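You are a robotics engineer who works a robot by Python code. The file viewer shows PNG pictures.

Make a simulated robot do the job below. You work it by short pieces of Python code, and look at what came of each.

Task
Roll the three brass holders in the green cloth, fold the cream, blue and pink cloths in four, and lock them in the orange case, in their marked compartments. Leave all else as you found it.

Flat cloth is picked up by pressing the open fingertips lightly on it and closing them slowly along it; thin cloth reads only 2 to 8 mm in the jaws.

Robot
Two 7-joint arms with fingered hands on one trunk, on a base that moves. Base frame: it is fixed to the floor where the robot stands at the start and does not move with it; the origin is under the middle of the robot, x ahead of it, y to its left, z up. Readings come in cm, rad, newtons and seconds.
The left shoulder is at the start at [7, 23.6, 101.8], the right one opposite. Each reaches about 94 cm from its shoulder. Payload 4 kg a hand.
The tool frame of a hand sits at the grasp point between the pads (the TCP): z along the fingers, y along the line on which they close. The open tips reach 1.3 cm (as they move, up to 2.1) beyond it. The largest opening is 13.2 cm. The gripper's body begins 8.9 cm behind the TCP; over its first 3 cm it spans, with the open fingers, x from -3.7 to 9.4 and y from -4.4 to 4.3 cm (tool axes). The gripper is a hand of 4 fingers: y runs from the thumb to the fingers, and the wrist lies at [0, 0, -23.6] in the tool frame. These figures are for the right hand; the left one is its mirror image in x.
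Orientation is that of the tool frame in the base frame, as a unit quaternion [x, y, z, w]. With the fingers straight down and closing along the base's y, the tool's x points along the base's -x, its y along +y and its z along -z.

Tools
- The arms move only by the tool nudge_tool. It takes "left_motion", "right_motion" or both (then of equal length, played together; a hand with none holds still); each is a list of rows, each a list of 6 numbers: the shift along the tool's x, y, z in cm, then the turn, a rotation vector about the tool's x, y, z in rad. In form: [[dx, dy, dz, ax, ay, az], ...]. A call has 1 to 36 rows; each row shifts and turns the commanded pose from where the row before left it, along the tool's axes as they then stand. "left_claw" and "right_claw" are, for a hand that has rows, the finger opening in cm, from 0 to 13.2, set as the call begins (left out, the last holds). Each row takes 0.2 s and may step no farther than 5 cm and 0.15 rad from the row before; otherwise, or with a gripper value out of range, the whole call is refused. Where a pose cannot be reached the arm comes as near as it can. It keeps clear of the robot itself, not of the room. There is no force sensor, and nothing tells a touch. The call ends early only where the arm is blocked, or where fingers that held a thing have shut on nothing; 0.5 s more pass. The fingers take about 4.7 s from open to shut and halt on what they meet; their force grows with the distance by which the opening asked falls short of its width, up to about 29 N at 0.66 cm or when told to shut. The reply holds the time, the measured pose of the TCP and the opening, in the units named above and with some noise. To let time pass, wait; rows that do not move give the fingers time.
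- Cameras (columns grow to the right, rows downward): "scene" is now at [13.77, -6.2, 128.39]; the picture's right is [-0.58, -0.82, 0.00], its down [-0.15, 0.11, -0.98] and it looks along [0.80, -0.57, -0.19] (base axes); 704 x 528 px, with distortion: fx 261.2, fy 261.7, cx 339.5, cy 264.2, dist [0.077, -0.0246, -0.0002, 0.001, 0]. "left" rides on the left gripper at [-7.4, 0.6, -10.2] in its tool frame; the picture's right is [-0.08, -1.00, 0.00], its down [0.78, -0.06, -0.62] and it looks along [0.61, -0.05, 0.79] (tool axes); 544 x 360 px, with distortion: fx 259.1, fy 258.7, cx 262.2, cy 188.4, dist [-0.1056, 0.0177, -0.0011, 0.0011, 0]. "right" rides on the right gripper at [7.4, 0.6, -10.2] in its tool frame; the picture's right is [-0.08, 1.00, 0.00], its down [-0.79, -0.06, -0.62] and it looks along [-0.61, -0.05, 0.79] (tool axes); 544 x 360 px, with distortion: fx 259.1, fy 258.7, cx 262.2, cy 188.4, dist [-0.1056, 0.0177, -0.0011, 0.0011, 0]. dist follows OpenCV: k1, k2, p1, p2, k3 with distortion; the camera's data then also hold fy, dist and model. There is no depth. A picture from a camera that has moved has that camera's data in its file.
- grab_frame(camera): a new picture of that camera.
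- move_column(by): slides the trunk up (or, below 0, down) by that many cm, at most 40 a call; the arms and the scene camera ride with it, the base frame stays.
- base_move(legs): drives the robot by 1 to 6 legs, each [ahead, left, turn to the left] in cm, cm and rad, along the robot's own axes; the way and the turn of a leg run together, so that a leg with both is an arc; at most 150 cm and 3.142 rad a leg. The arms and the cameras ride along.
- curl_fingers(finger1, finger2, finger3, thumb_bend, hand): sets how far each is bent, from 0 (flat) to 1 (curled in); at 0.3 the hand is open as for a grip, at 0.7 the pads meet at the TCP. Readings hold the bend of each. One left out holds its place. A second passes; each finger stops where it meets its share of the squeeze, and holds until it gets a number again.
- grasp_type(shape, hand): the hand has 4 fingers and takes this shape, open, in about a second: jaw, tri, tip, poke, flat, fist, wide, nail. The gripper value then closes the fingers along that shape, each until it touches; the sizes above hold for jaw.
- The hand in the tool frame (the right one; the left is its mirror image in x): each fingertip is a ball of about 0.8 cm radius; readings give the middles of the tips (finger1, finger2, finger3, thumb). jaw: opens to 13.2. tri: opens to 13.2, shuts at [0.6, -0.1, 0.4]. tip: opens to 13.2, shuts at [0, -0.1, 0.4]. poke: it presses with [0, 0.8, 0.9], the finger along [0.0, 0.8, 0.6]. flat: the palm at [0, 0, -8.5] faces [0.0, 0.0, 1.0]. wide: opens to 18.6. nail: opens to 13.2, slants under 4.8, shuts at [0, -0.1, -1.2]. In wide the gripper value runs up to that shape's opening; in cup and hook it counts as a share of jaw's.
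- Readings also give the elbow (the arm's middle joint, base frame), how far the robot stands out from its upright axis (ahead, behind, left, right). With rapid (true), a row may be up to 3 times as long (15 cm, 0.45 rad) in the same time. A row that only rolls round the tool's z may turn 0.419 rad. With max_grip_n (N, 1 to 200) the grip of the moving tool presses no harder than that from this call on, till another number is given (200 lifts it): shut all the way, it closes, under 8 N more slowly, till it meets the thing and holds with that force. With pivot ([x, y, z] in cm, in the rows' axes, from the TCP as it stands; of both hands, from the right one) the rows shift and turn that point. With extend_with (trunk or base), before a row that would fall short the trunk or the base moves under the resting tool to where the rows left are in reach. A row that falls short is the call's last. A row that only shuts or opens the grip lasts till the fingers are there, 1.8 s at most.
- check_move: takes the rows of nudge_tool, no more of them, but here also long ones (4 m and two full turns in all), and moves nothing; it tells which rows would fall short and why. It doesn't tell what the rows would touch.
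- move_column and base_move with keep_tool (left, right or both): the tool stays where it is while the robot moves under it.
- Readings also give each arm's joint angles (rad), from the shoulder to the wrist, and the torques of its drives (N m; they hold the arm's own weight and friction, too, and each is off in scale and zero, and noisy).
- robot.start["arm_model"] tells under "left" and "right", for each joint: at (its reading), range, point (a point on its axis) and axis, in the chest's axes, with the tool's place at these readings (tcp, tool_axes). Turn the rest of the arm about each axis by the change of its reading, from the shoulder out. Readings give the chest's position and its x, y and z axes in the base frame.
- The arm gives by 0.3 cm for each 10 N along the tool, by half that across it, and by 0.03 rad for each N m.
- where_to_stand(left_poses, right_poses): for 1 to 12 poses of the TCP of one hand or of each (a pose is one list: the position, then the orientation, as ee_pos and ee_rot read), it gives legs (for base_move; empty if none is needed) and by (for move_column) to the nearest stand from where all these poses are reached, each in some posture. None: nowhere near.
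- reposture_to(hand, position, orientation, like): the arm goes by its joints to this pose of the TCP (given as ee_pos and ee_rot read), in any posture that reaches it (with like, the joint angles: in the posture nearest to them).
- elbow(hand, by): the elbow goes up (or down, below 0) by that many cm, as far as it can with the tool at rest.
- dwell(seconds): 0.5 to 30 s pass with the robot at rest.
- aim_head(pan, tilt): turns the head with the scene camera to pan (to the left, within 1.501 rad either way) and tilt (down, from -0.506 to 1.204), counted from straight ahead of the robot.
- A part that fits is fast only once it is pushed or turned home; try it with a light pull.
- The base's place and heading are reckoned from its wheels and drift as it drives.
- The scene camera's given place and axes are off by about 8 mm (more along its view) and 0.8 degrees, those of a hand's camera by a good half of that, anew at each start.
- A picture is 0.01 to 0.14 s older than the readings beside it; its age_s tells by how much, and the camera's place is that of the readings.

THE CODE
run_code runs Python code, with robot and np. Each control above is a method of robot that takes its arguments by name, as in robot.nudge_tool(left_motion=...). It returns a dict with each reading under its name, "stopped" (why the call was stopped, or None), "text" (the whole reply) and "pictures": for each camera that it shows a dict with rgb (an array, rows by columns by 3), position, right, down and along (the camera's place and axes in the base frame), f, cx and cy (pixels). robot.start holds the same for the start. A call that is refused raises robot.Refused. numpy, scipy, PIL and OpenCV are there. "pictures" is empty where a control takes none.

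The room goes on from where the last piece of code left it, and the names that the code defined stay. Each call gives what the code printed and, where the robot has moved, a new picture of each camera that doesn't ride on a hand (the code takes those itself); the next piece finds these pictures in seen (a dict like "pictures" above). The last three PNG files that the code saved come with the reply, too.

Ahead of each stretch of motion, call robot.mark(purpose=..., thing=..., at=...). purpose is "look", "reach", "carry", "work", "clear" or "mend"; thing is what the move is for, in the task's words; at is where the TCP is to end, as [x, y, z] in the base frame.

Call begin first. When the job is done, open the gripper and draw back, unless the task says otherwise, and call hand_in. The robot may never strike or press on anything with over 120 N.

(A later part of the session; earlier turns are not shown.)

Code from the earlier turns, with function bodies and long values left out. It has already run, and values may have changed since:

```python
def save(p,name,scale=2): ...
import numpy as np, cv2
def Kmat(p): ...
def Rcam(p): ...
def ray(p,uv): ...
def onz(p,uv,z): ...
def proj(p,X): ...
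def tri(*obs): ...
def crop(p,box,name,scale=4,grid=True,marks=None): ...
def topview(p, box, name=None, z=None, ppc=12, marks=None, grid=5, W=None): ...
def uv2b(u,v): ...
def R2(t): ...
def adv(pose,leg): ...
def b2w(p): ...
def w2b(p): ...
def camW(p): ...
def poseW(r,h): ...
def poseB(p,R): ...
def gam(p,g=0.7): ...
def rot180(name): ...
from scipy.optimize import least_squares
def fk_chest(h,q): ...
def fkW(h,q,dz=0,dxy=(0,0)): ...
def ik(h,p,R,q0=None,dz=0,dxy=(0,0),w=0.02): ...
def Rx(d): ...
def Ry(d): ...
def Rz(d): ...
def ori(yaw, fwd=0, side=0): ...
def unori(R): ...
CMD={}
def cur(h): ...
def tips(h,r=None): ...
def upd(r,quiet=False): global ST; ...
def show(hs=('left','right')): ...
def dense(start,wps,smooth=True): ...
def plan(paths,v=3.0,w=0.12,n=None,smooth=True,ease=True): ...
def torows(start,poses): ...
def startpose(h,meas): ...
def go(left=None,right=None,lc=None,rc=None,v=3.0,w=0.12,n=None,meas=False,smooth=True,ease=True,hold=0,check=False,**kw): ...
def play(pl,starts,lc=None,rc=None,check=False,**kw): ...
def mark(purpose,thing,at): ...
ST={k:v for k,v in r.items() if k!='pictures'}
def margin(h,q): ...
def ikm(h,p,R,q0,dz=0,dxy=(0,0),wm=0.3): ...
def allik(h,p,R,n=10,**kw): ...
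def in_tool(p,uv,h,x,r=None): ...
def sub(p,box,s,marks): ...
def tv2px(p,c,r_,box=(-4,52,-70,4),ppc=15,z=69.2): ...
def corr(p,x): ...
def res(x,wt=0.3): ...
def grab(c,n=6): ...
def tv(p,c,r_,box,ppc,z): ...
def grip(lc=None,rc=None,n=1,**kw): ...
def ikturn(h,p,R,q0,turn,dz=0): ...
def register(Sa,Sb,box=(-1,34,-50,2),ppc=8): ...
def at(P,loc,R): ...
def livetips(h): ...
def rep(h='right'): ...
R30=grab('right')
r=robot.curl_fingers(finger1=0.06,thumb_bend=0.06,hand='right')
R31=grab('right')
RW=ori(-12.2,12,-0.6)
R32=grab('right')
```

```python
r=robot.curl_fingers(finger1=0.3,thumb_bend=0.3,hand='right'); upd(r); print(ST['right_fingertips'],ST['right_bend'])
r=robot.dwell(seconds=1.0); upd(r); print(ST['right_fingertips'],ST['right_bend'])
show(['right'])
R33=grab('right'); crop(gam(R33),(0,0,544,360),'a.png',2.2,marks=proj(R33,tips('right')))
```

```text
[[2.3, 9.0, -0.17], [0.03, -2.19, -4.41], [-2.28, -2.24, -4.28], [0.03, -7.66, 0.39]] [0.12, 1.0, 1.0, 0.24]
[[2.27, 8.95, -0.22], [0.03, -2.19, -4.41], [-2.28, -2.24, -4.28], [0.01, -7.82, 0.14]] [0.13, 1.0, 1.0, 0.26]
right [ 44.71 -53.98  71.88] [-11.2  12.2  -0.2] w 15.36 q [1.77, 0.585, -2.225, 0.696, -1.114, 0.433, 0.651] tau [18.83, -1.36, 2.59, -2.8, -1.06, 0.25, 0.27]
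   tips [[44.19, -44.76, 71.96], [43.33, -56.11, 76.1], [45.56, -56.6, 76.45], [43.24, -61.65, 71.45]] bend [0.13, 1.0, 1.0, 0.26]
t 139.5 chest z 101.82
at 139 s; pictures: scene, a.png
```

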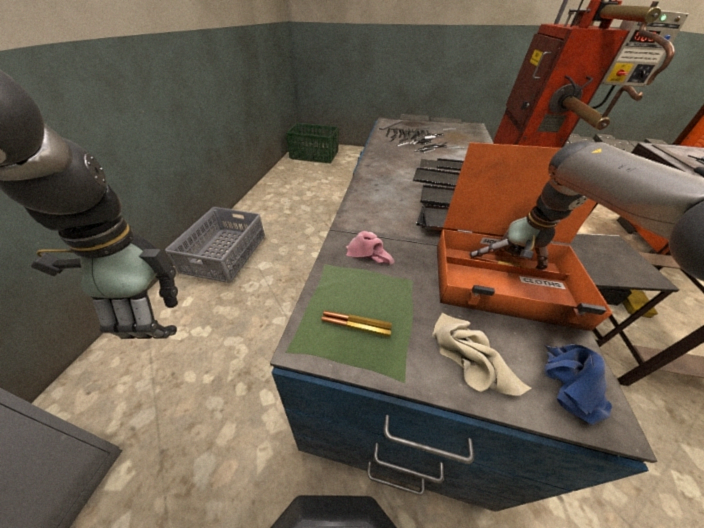

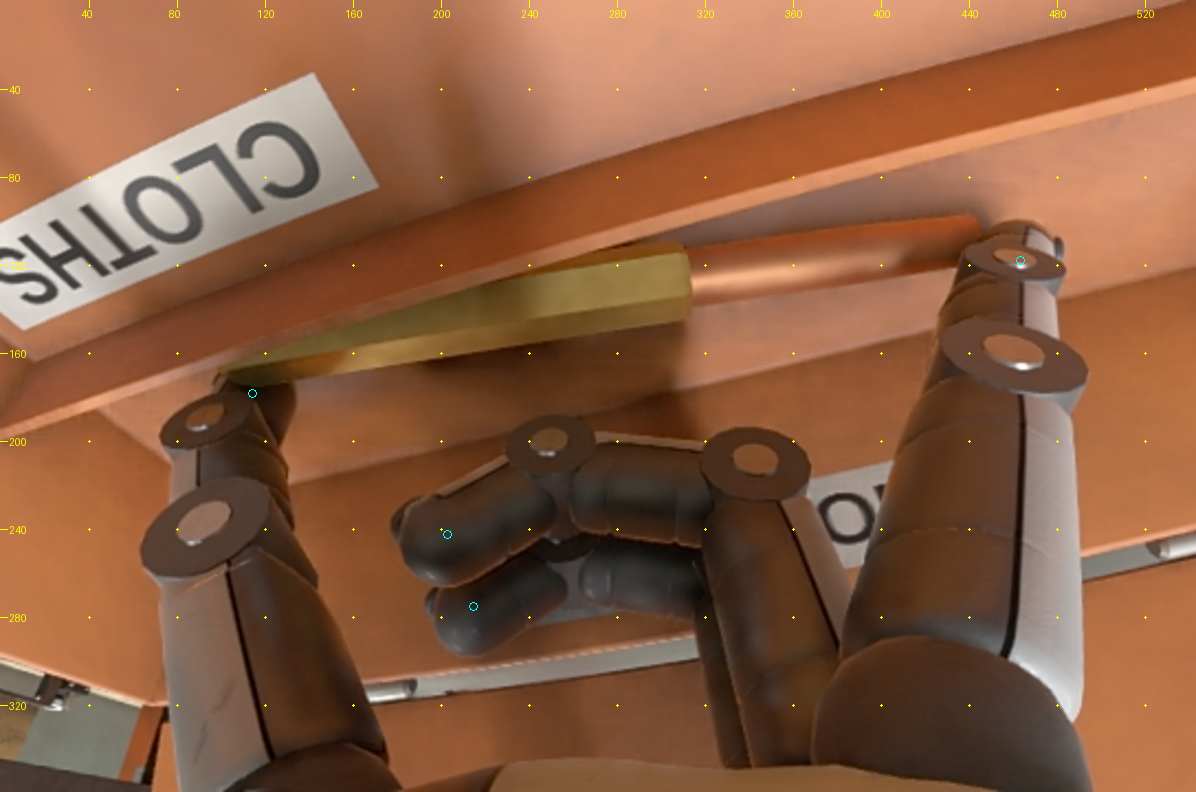

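```python
mark('mend','third brass holder',(45.5,-53.5,73.2))
r=robot.curl_fingers(finger1=0.04,thumb_bend=0.24,hand='right'); upd(r); print(ST['right_fingertips'])
th=np.array(ST['right_fingertips'][3]); p,R=cur('right')
RA=ori(-10,14,0); RB=ori(-8,22,0)
path=[(at((43.3,-61.5,73.8),th,RA),RA,0.8),(at((42.1,-61.0,73.5),th,RA),RA,0.6),(at((42.05,-61.0,72.6),th,RA),RA,0.4)]
go(right=path,meas=True); rep(); print(ST['right_fingertips'])
R34=grab('right'); crop(gam(R34),(0,0,544,360),'a.png',2.2,marks=proj(R34,tips('right')))
```

```text
[[2.27, 9.57, -0.76], [0.03, -2.19, -4.41], [-2.34, -2.08, -4.45], [0.01, -7.82, 0.14]]
cmd z 73.07 meas [ 43.39 -53.14  72.86] [-10.   13.8   0.5] tau [21.91, -1.93, 5.74, -2.51, 0.15, 0.01, -0.05] tips z [73.82 77.02 77.62 72.42]
[[2.28, 9.91, -1.02], [0.03, -2.19, -4.41], [-2.34, -2.08, -4.45], [0.06, -8.26, 0.01]]
at 143 s; pictures: scene, a.png
```

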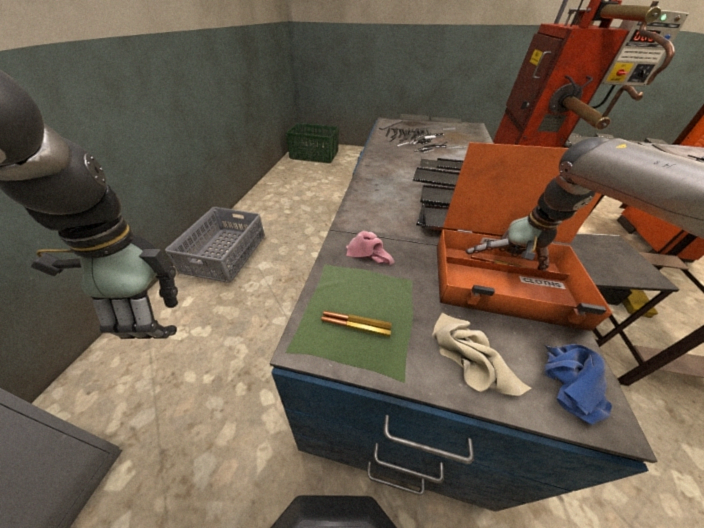

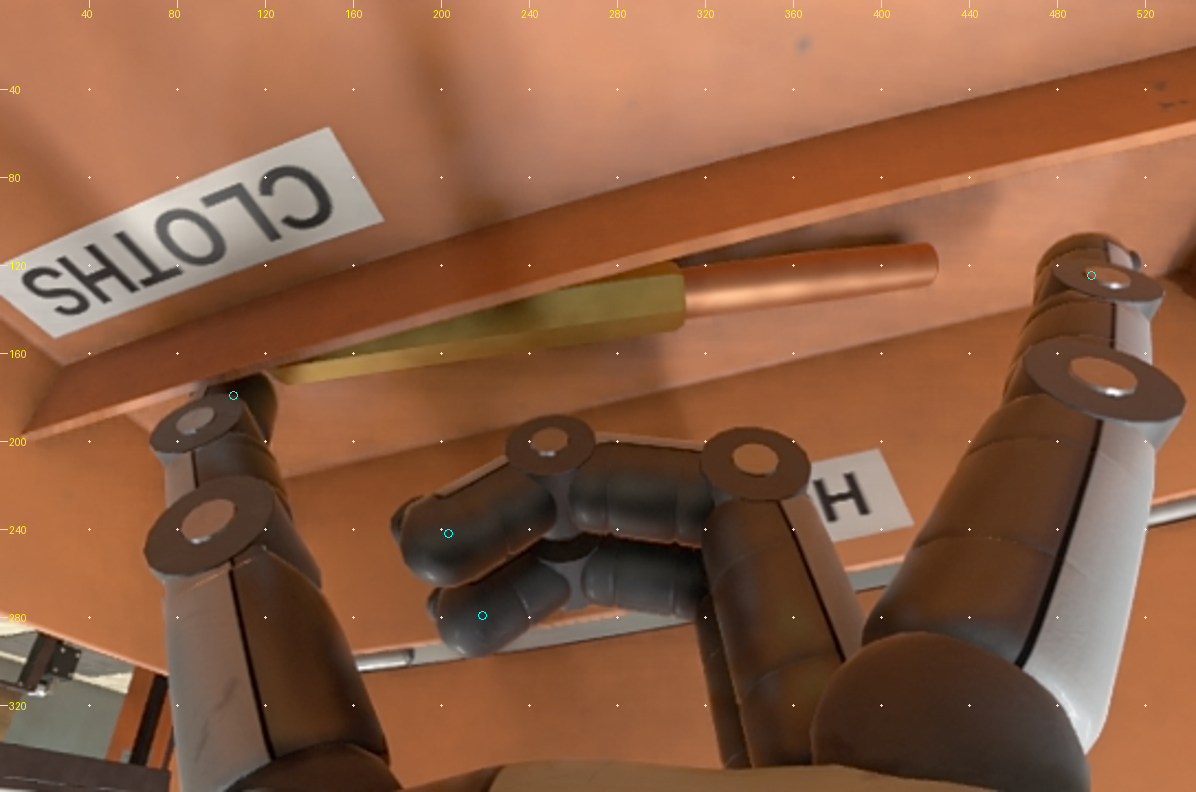

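```python
print(tips('right'))
topview(gam(R34,0.7),(36,50,-68,-42),'b.png',ppc=42,z=71.35,grid=1,marks=tips('right'))
crop(gam(R34,0.6),(60,130,220,230),'a.png',7,marks=proj(R34,tips('right')))
```

```text
[[ 42.64 -42.99  73.82]
 [ 41.94 -55.33  77.02]
 [ 44.22 -55.64  77.62]
 [ 41.94 -61.26  72.42]]
at 143 s; pictures: b.png, a.png
```

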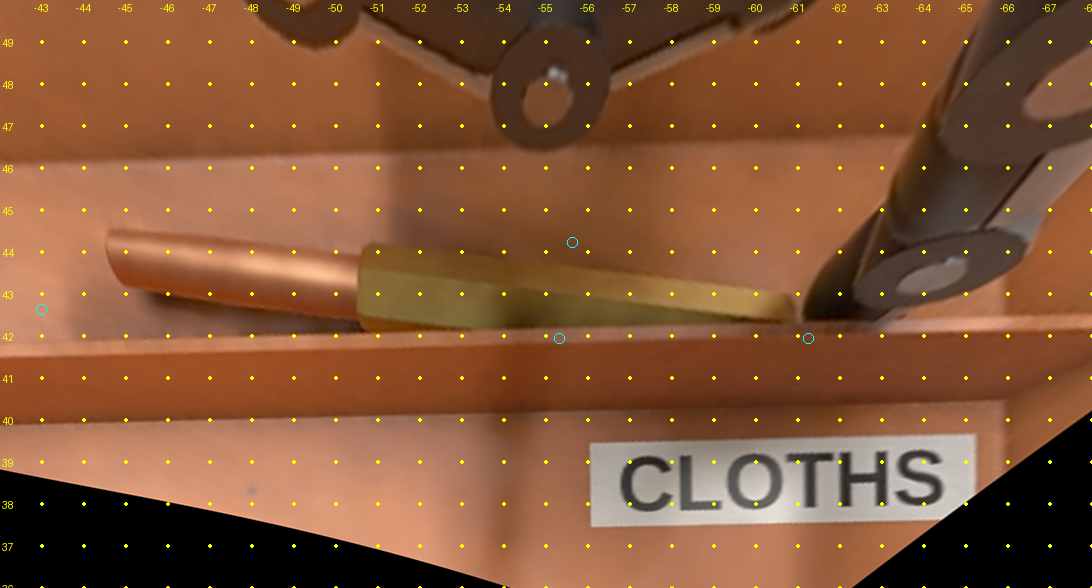

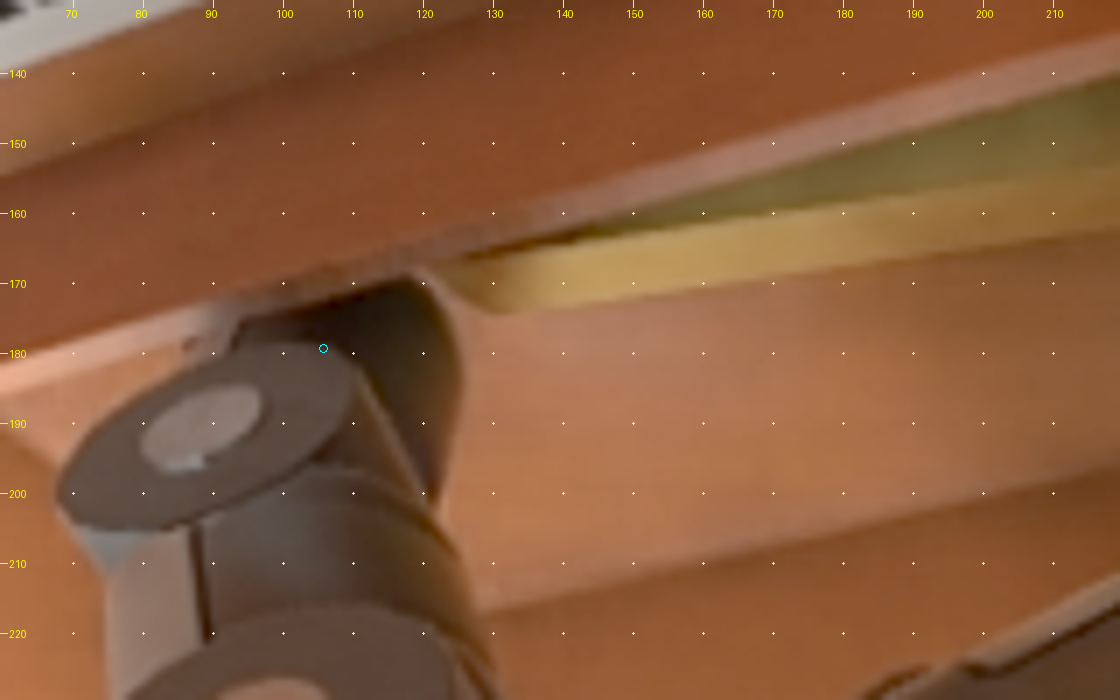

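```python
mark('reach','third brass holder',(44.2,-52.8,71.4))
r=robot.curl_fingers(thumb_bend=0.12,hand='right'); upd(r); print(ST['right_fingertips'])
th=np.array([0,-9.25,-0.62]); f1c=np.array([2.3,8.95,-0.2])
def fitpose(tha,f1a,fw):
    def f(x):
        R=ori(x[0],fw,x[1]); d=R@(f1c-th); e=np.array(f1a)-np.array(tha); return [d[0]-e[0],d[2]-e[2]]
    x=least_squares(f,[-12,0]).x; R=ori(x[0],fw,x[1]); return at(tha,th,R),R
p,R=fitpose((42.1,-61.95,71.6),(43.9,-43.7,71.6),10.5); print(p,unori(R))
r=go(right=[(p+[0,0,1.0],R,0.6),(p,R,0.3)],meas=True,check=True)
go(right=[(p+[0,0,1.0],R,0.6),(p,R,0.3)],meas=True); rep(); print(ST['right_fingertips'],tips('right'))
R35=grab('right'); crop(gam(R35),(0,60,544,260),'a.png',2.5,marks=proj(R35,tips('right')))
topview(gam(R35,0.7),(36,50,-68,-42),'b.png',ppc=42,z=71.35,grid=1,marks=tips('right'))
```

```text
[[2.28, 9.91, -1.02], [0.03, -2.19, -4.41], [-2.34, -2.08, -4.45], [0.04, -8.23, 0.0]]
[ 44.21 -52.92  71.41] [-12.7  10.5   0.3]
6 rows: every row is in reach
right fingertips at the last pose, as now bent (base frame): [[97.4, -13.9, 72.4], [108.3, -19.8, 75.7], [109.5, -17.9, 76.1], [113.5, -22.7, 71.1]]
cmd z 71.41 meas [ 44.23 -52.89  71.42] [-12.8  10.3   0.1] tau [24.31, -1.49, 4.54, -3.46, 0.28, -0.13, -0.06] tips z [72.38 75.66 76.12 71.53]
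[[2.36, 10.04, -0.97], [0.03, -2.19, -4.41], [-2.34, -2.08, -4.45], [0.06, -9.13, -0.51]] [[ 43.98 -42.58  72.38]
 [ 42.94 -55.02  75.66]
 [ 45.23 -55.44  76.12]
 [ 42.1  -61.78  71.53]]
at 146 s; pictures: scene, a.png, b.png
```

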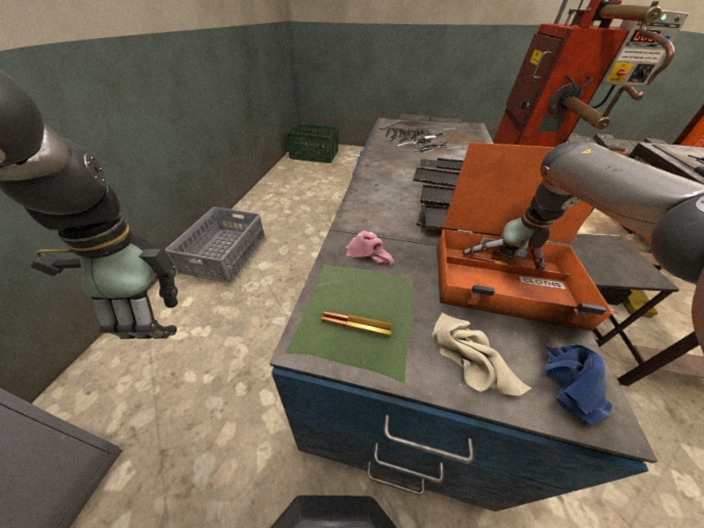

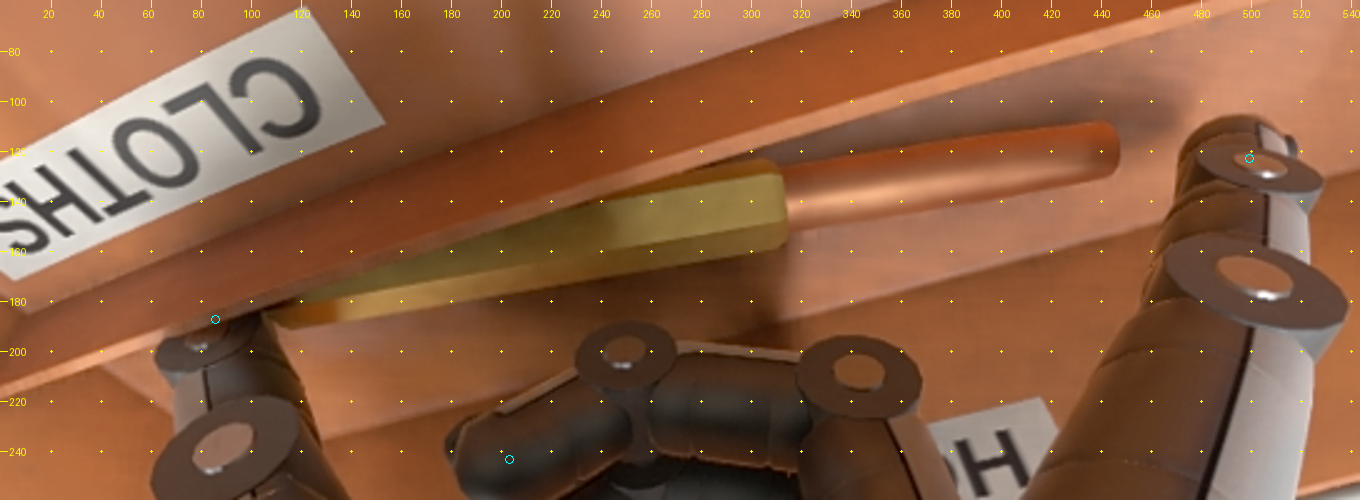

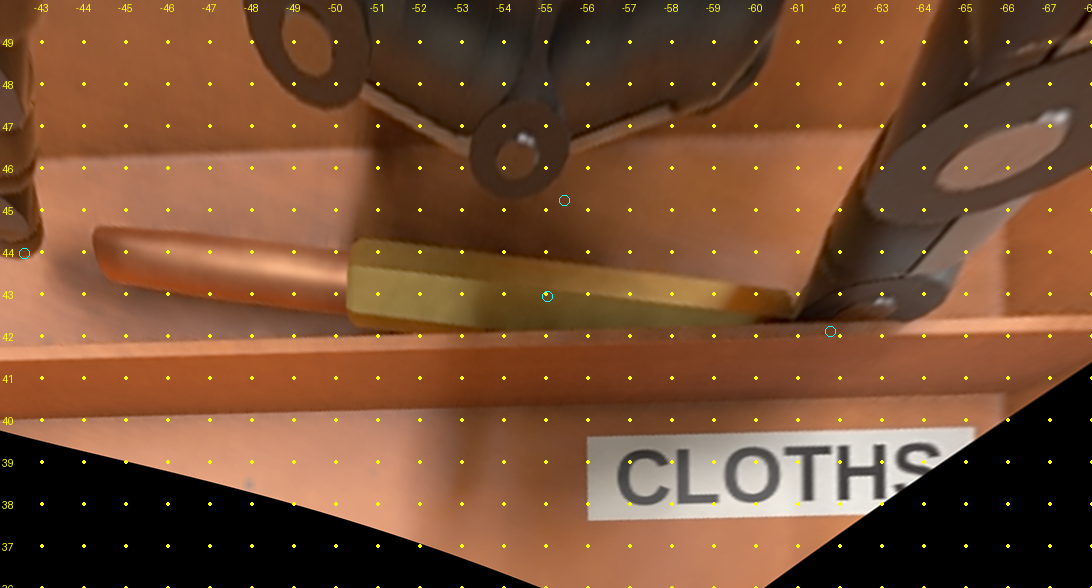

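```python
r=robot.curl_fingers(finger1=0.24,hand='right'); upd(r); print(ST['right_fingertips'],ST['right_bend'])
r=robot.dwell(seconds=1.0); upd(r); print(ST['right_fingertips'],ST['right_bend'])
show(['right'])
R36=grab('right'); crop(gam(R36),(0,60,544,260),'a.png',2.5,marks=proj(R36,tips('right')))
```

```text
[[2.24, 8.18, 0.23], [0.03, -2.19, -4.41], [-2.34, -2.08, -4.45], [0.04, -9.27, -0.64]] [0.22, 1.0, 1.0, 0.27]
[[2.35, 8.48, 0.0], [0.03, -2.19, -4.41], [-2.34, -2.08, -4.45], [0.02, -9.72, -0.96]] [0.2, 1.0, 1.0, 0.24]
right [ 44.28 -52.9   71.38] [-12.6  10.4   0.2] w 16.83 q [1.747, 0.552, -2.211, 0.651, -1.15, 0.456, 0.654] tau [23.43, -1.06, 4.1, -3.18, -0.23, -0.07, -0.02]
   tips [[43.84, -44.11, 71.33], [42.99, -55.04, 75.62], [45.28, -55.46, 76.08], [42.01, -62.38, 71.9]] bend [0.2, 1.0, 1.0, 0.24]
t 148.3 chest z 101.82
at 148 s; pictures: scene, a.png
```

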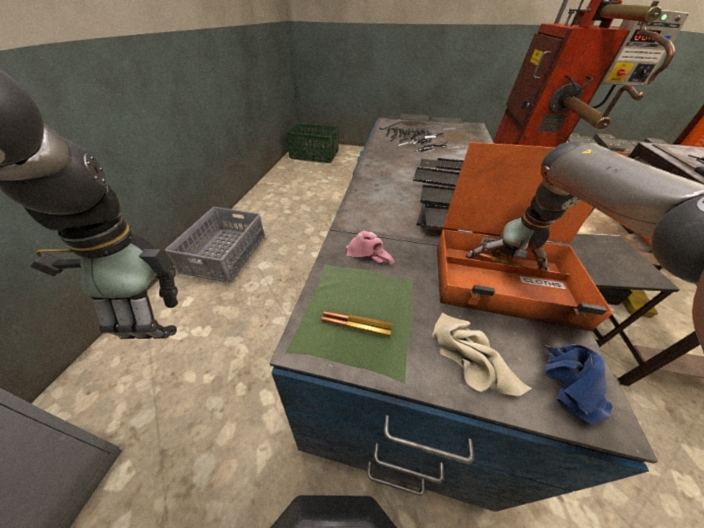

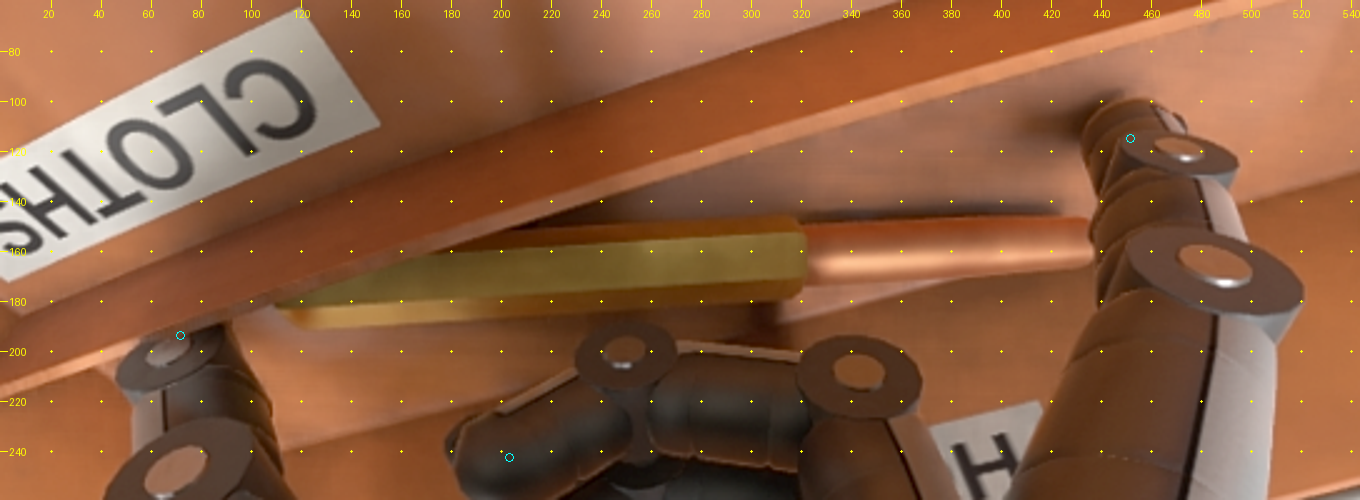

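```python
mark('mend','third brass holder',(42.5,-55.5,76))
go(right=[((44.2,-53.0,73.5),ori(-12.5,10.5,0),1.0),((42.3,-55.3,76.5),ori(-8,8,0),1.2)],meas=True)
r=robot.curl_fingers(finger1=1.0,finger2=0.39,finger3=0.39,thumb_bend=0.38,hand='right'); upd(r); print(ST['right_fingertips'])
Ra=grab('right'); topview(gam(Ra,0.7),(36,50,-68,-42),'c.png',ppc=42,z=71.3,grid=1,marks=tips('right'))
r=robot.dwell(seconds=2.5); upd(r); print(ST['right_fingertips'],ST['right_bend'])
show(['right'])
R37=grab('right'); crop(gam(R37),(0,0,544,360),'a.png',2.2,marks=proj(R37,tips('right')))
topview(gam(R37,0.7),(36,50,-68,-42),'b.png',ppc=42,z=71.3,grid=1,marks=tips('right'))
```

```text
[[2.28, 4.24, 1.05], [0.02, -0.4, -1.77], [-2.22, -0.44, -1.83], [-0.05, -6.44, 0.46]]
[[2.28, -1.92, -1.62], [0.0, 5.41, 0.42], [-2.32, 5.19, 0.4], [-0.05, -6.44, 0.46]] [0.86, 0.42, 0.44, 0.39]
right [ 42.27 -55.34  76.54] [-8.2  7.8  0.1] w 4.0 q [1.859, 0.583, -2.267, 0.674, -1.269, 0.524, 0.504] tau [23.28, -3.05, 4.23, -3.71, 0.29, -0.04, -0.06]
   tips [[39.54, -56.92, 77.8], [43.09, -49.98, 76.24], [45.33, -50.53, 76.57], [41.47, -61.72, 75.96]] bend [0.86, 0.42, 0.44, 0.39]
t 154.1 chest z 101.83
at 154 s; pictures: scene, c.png, a.png, b.png
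```

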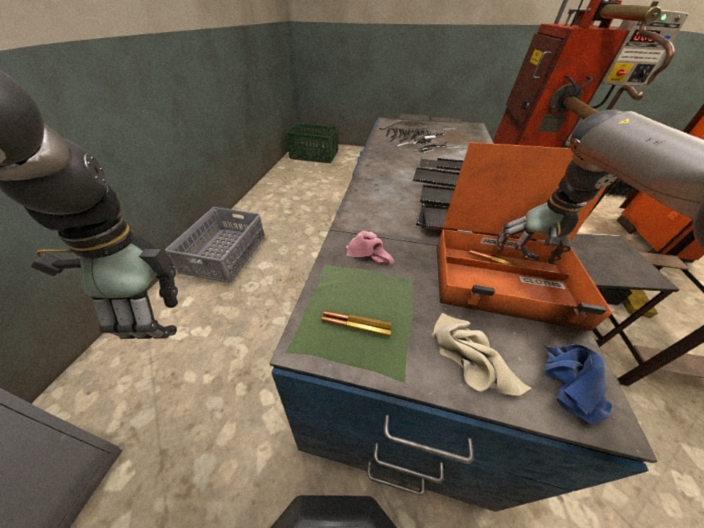

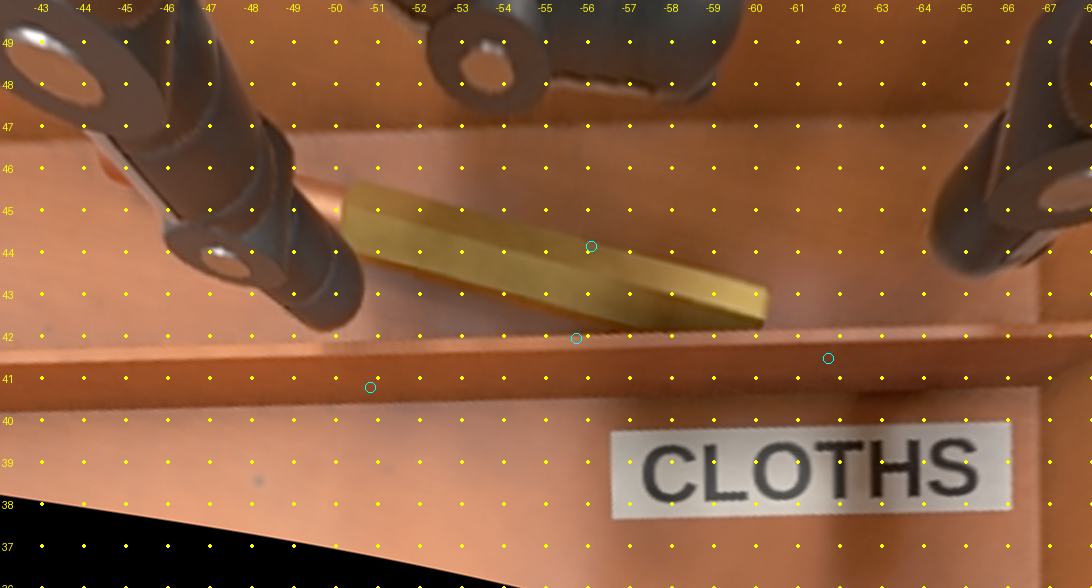

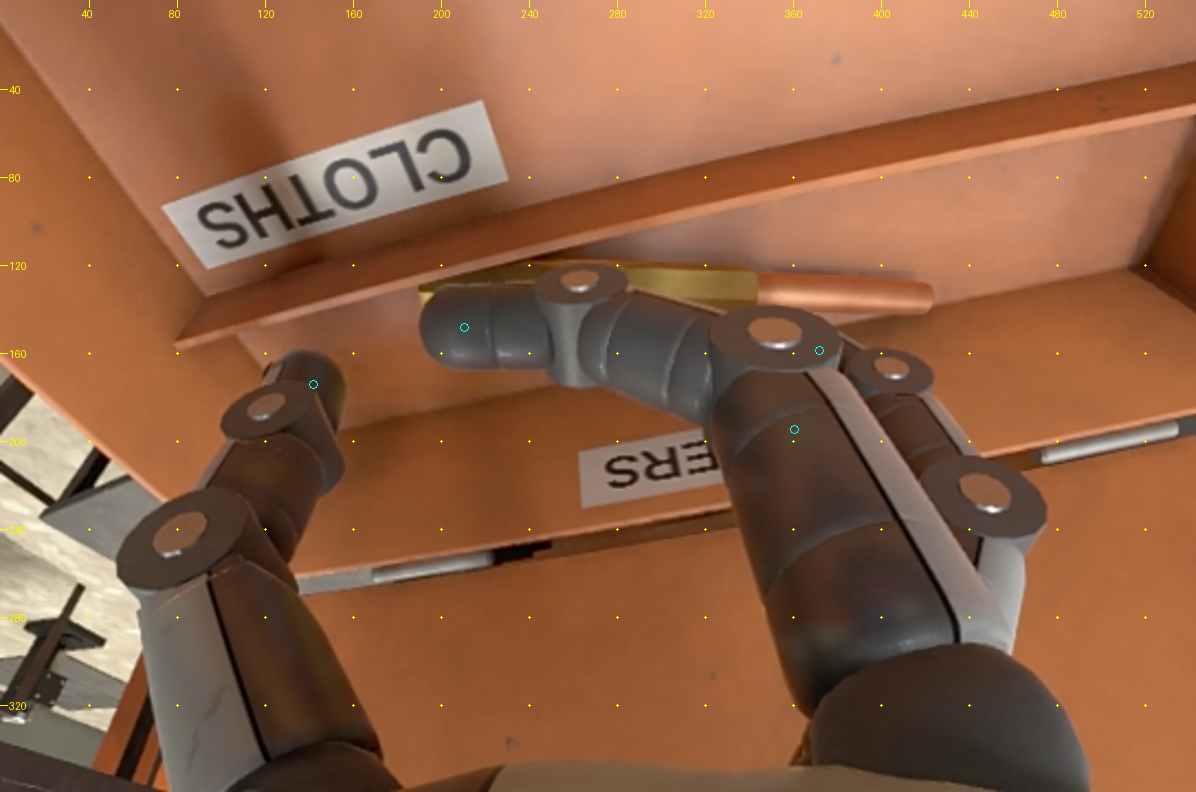

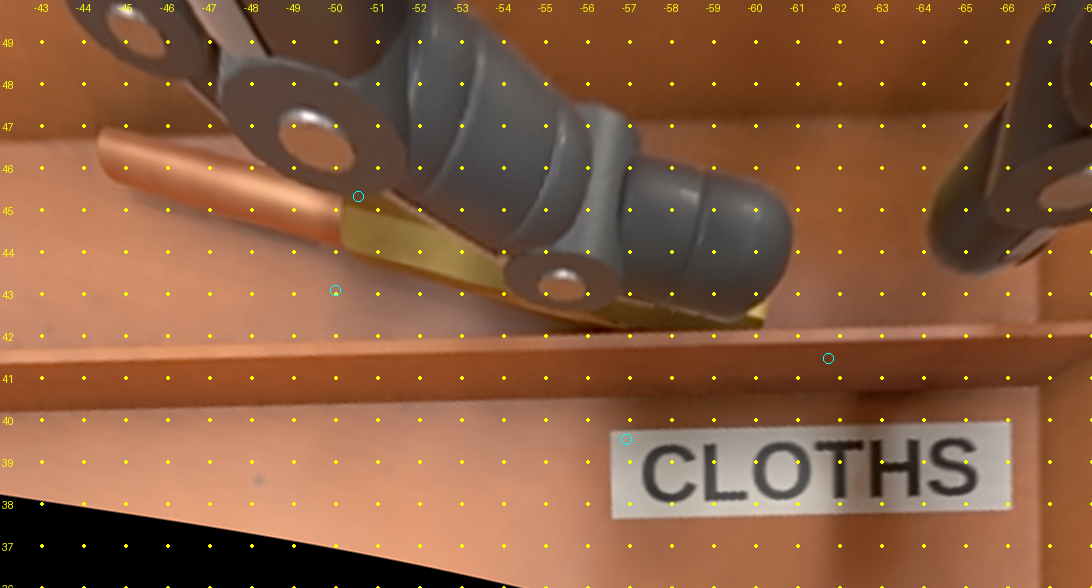

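```python
th=np.array([-0.05,-6.44,0.46]); Vc=np.array([-1.15,5.95,0.5])
def fitpose2(tha,va,fw):
    def f(x):
        R=ori(x[0],fw,x[1]); d=R@(Vc-th); e=np.array(va)-np.array(tha); return [d[0]-e[0],d[2]-e[2]]
    x=least_squares(f,[-8,0]).x; R=ori(x[0],fw,x[1]); return at(va,Vc,R),R
for fw in (6,7,8):
    p,R=fitpose2((42.15,-61.35,71.7),(45.05,-49.3,71.55),fw); print(fw,p,unori(R),end=' ')
    r=go(right=[(p+[0,0,2.0],R,1.0),(p,R,0.4)],meas=True,check=True)
    if 'every row' in r['text']: break
mark('reach','third brass holder',p)
go(right=[(p+[0,0,2.2],R,1.0),(p+[0,0,0.75],R,0.4)],meas=True); rep(); print(ST['right_fingertips'],tips('right'))
R38=grab('right'); crop(gam(R38),(0,60,544,260),'a.png',2.5,marks=proj(R38,tips('right')))
topview(gam(R38,0.7),(36,50,-68,-42),'b.png',ppc=42,z=71.3,grid=1,marks=tips('right'))
S=grab('scene',10); crop(gam(S),(470,220,580,300),'c.png',9,marks=proj(S,tips('right')))
Pg,Rg=p,R
```

```text
6 [ 43.   -55.    72.03] [-8.5  6.  -2. ] 9 rows: every row is in reach
right fingertips at the last pose, as now bent (base frame): [[108.5, -22.8, 73.4], [103.7, -16.8, 71.5], [105.0, -15.0, 71.8], [113.7, -23.2, 71.8]]
cmd z 72.78 meas [ 42.97 -55.    72.77] [-8.3  6.2 -1.9] tau [23.81, -1.76, 2.18, -4.29, -0.35, 0.12, -0.04] tips z [76.89 72.19 72.46 72.42]
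[[2.33, -2.26, -4.37], [0.05, 5.96, 0.48], [-2.26, 5.86, 0.47], [-0.05, -6.44, 0.46]] [[ 39.88 -56.77  76.89]
 [ 43.83 -49.11  72.19]
 [ 46.08 -49.53  72.46]
 [ 42.14 -61.39  72.42]]
at 157 s; pictures: scene, a.png, b.png, c.png
```

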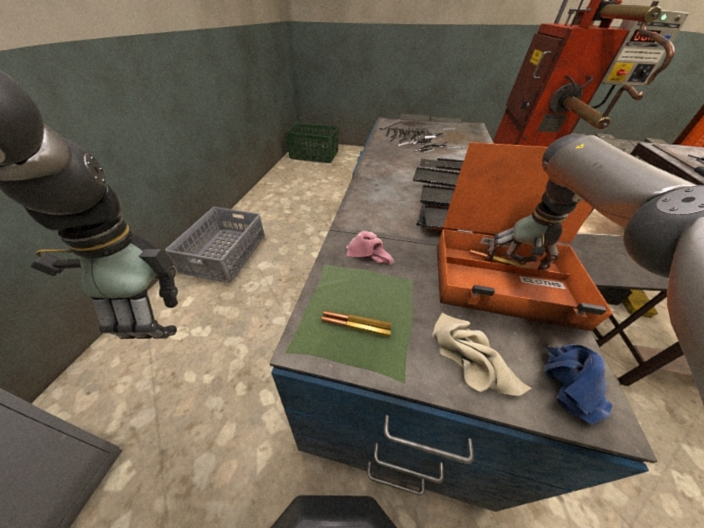

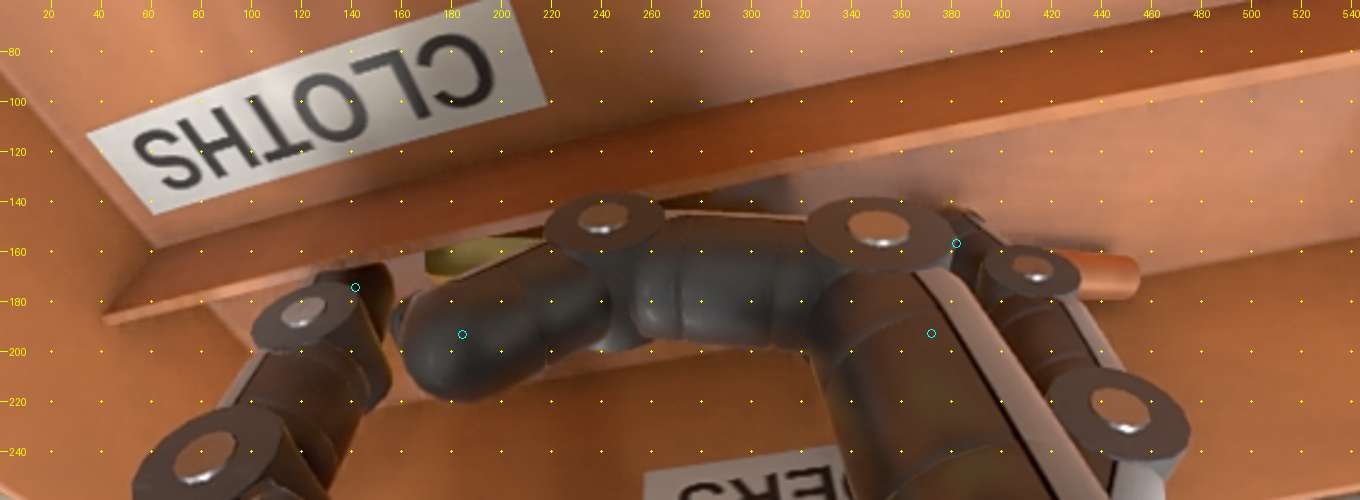

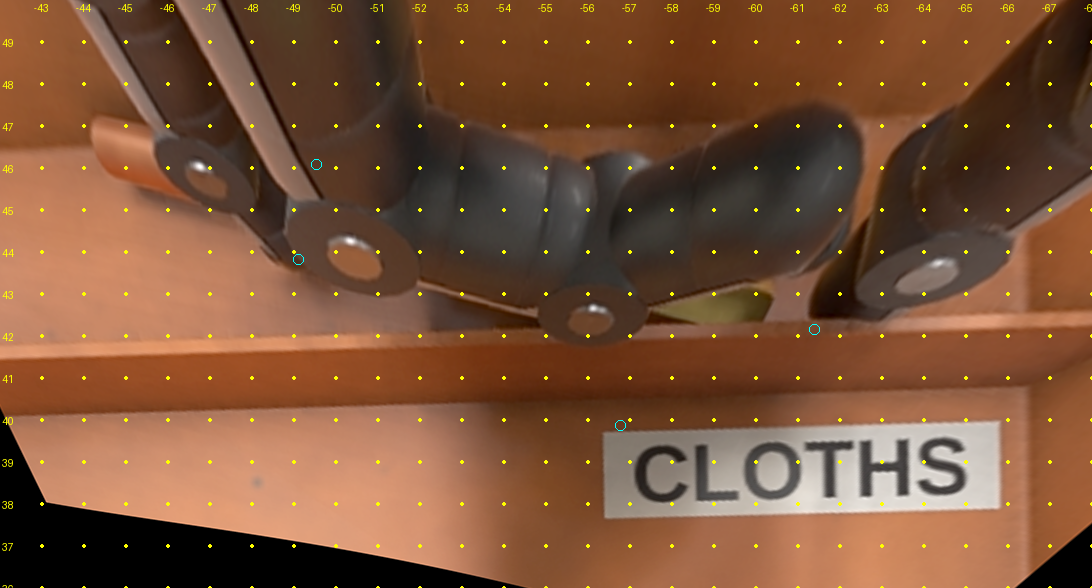

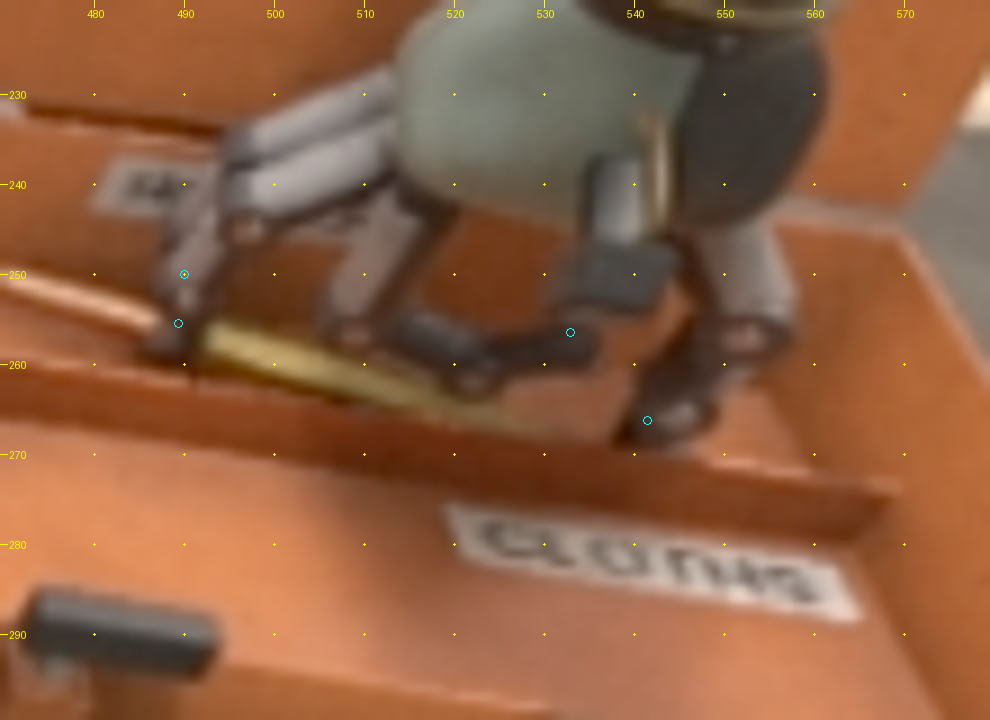

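```python
go(right=[(Pg+[0.1,0,0],Rg,0.3)]); rep(); print(ST['right_fingertips'],tips('right'))
R39=grab('right'); crop(gam(R39),(0,60,544,260),'a.png',2.5,marks=proj(R39,tips('right')))
```

```text
cmd z 72.03 meas [ 43.05 -55.03  72.22] [-8.5  6.3 -1.6] tau [21.98, -1.16, 2.62, -3.75, 0.18, -0.1, -0.14] tips z [76.33 71.67 71.94 71.81]
[[2.33, -2.26, -4.37], [0.05, 5.96, 0.48], [-2.26, 5.86, 0.47], [0.13, -6.07, 0.47]] [[ 39.95 -56.8   76.33]
 [ 43.93 -49.14  71.67]
 [ 46.18 -49.57  71.94]
 [ 42.08 -61.03  71.81]]
at 158 s; pictures: scene, a.png
```

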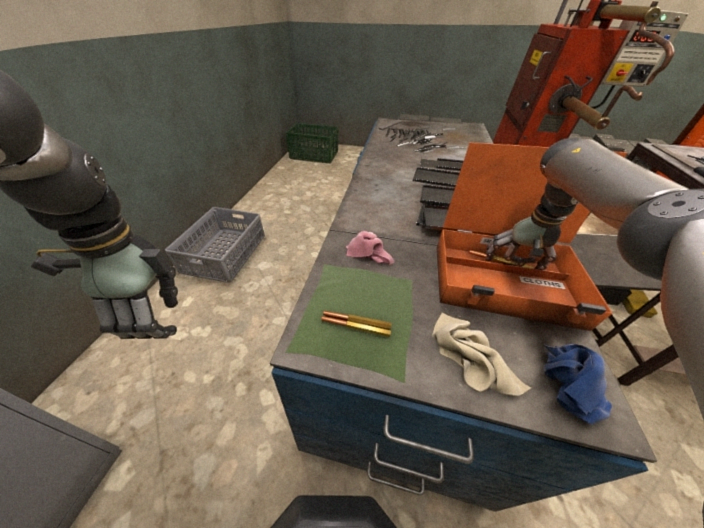

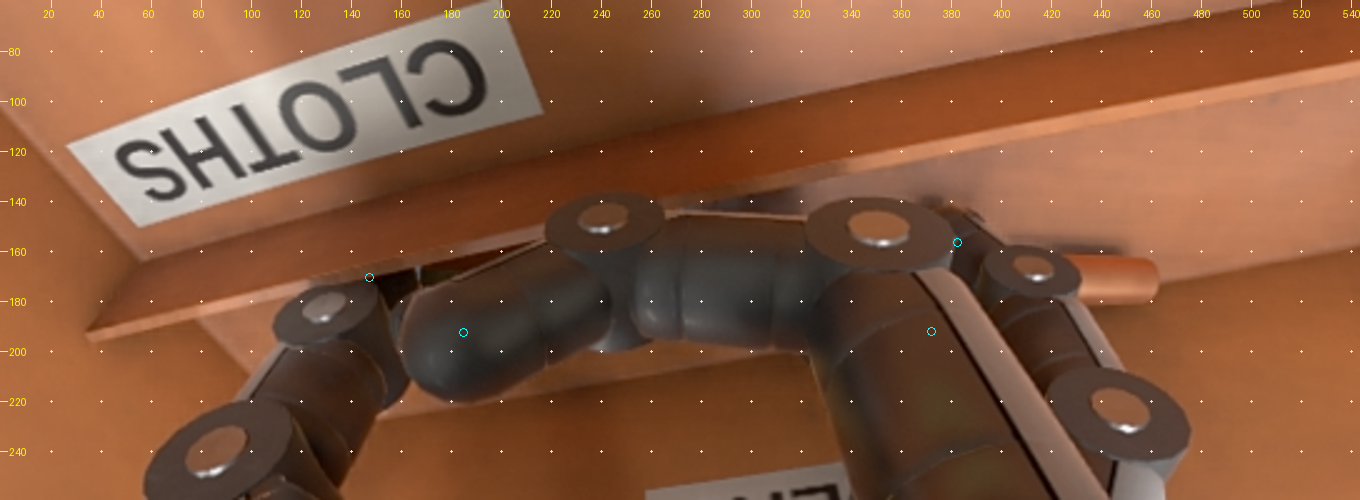

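```python
p,R=CMD['right']; go(right=[(p+[0,0,-0.25],R)],n=1); rep()
r=robot.curl_fingers(finger2=0.47,finger3=0.47,thumb_bend=0.46,hand='right'); upd(r); print(ST['right_fingertips'])
r=robot.dwell(seconds=1.5); upd(r); print(ST['right_fingertips'],ST['right_bend']); rep(); print(tips('right'))
R40=grab('right'); crop(gam(R40),(0,60,544,260),'a.png',2.5,marks=proj(R40,tips('right')))
S=grab('scene',10); crop(gam(S),(460,220,570,300),'c.png',9,marks=proj(S,tips('right')))
```

```text
cmd z 71.78 meas [ 43.03 -54.92  72.07] [-8.4  6.3 -1.5] tau [20.77, -1.17, 2.28, -3.34, -0.29, 0.05, -0.13] tips z [76.17 71.53 71.8  71.67]
[[2.33, -2.26, -4.37], [0.06, 5.54, 0.45], [-2.24, 5.32, 0.61], [-0.05, -5.62, 0.32]]
[[2.33, -2.26, -4.37], [0.06, 5.54, 0.45], [-2.37, 5.44, 0.59], [0.02, -5.54, 0.24]] [1.0, 0.41, 0.42, 0.44]
cmd z 71.78 meas [ 43.03 -55.1   71.98] [-8.7  6.3 -1.5] tau [21.61, -2.68, 3.0, -3.38, 0.25, 0.09, -0.12] tips z [76.08 71.47 71.61 71.79]
[[ 39.92 -56.87  76.08]
 [ 43.86 -49.63  71.47]
 [ 46.25 -50.09  71.61]
 [ 42.21 -60.58  71.79]]
at 161 s; pictures: scene, a.png, c.png
```

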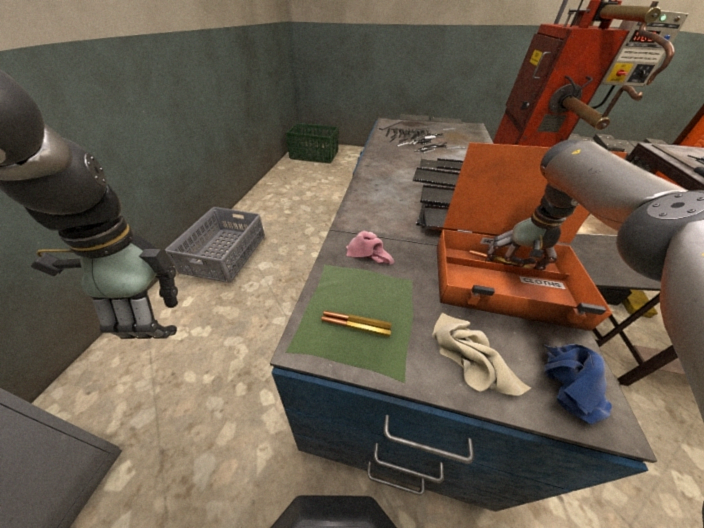

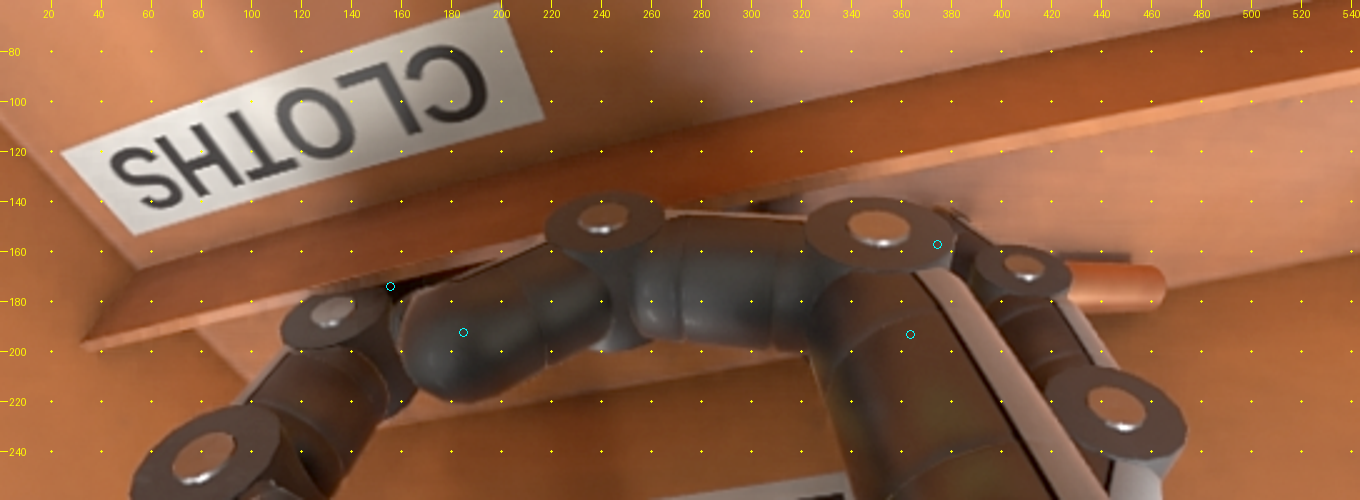

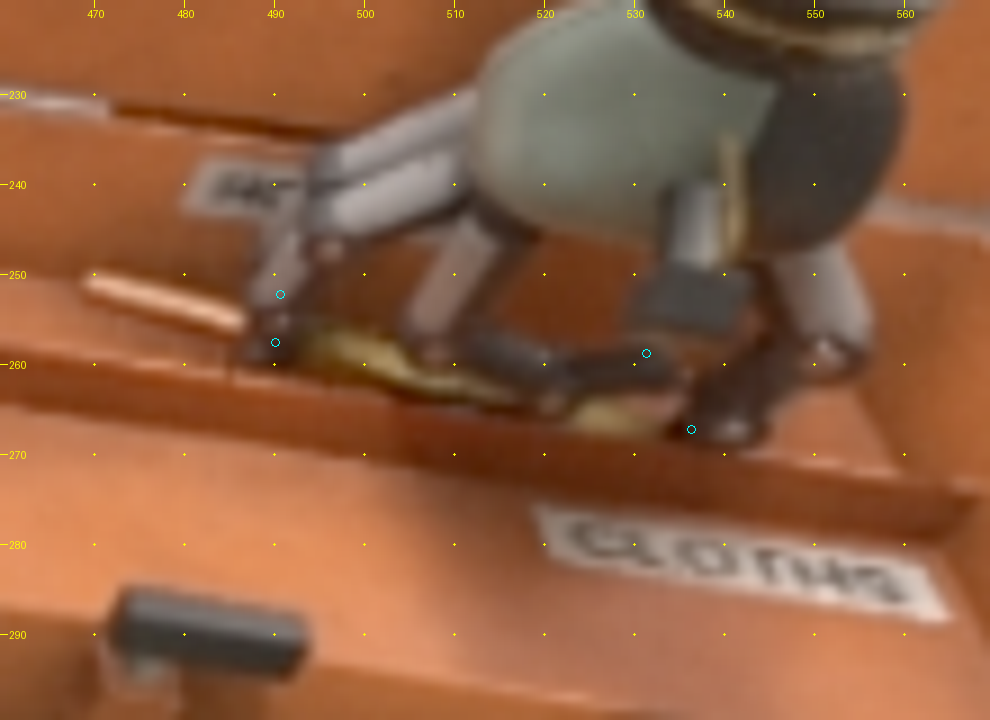

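```python
p,R=CMD['right']
mark('carry','third brass holder',p+[0,0,3.5])
R2t=ori(-8.5,7,-2)
go(right=[(p+[0.05,0,1.0],R,0.25),(p+[0.05,0,3.5],R2t,0.5)]); rep(); print(ST['right_fingertips'])
R41=grab('right'); crop(gam(R41),(0,60,544,260),'a.png',2.5,marks=proj(R41,tips('right')))
S=grab('scene',10); crop(gam(S),(460,210,570,290),'c.png',9,marks=proj(S,tips('right')))
```

```text
cmd z 75.28 meas [ 43.09 -54.96  75.28] [-8.6  7.  -2.3] tau [25.12, -1.72, 3.07, -4.58, 0.27, -0.12, -0.07] tips z [79.37 74.68 74.88 75.16]
[[2.33, -2.26, -4.37], [0.06, 5.66, 0.47], [-2.37, 5.44, 0.59], [0.02, -5.54, 0.24]]
at 164 s; pictures: scene, a.png, c.png
```

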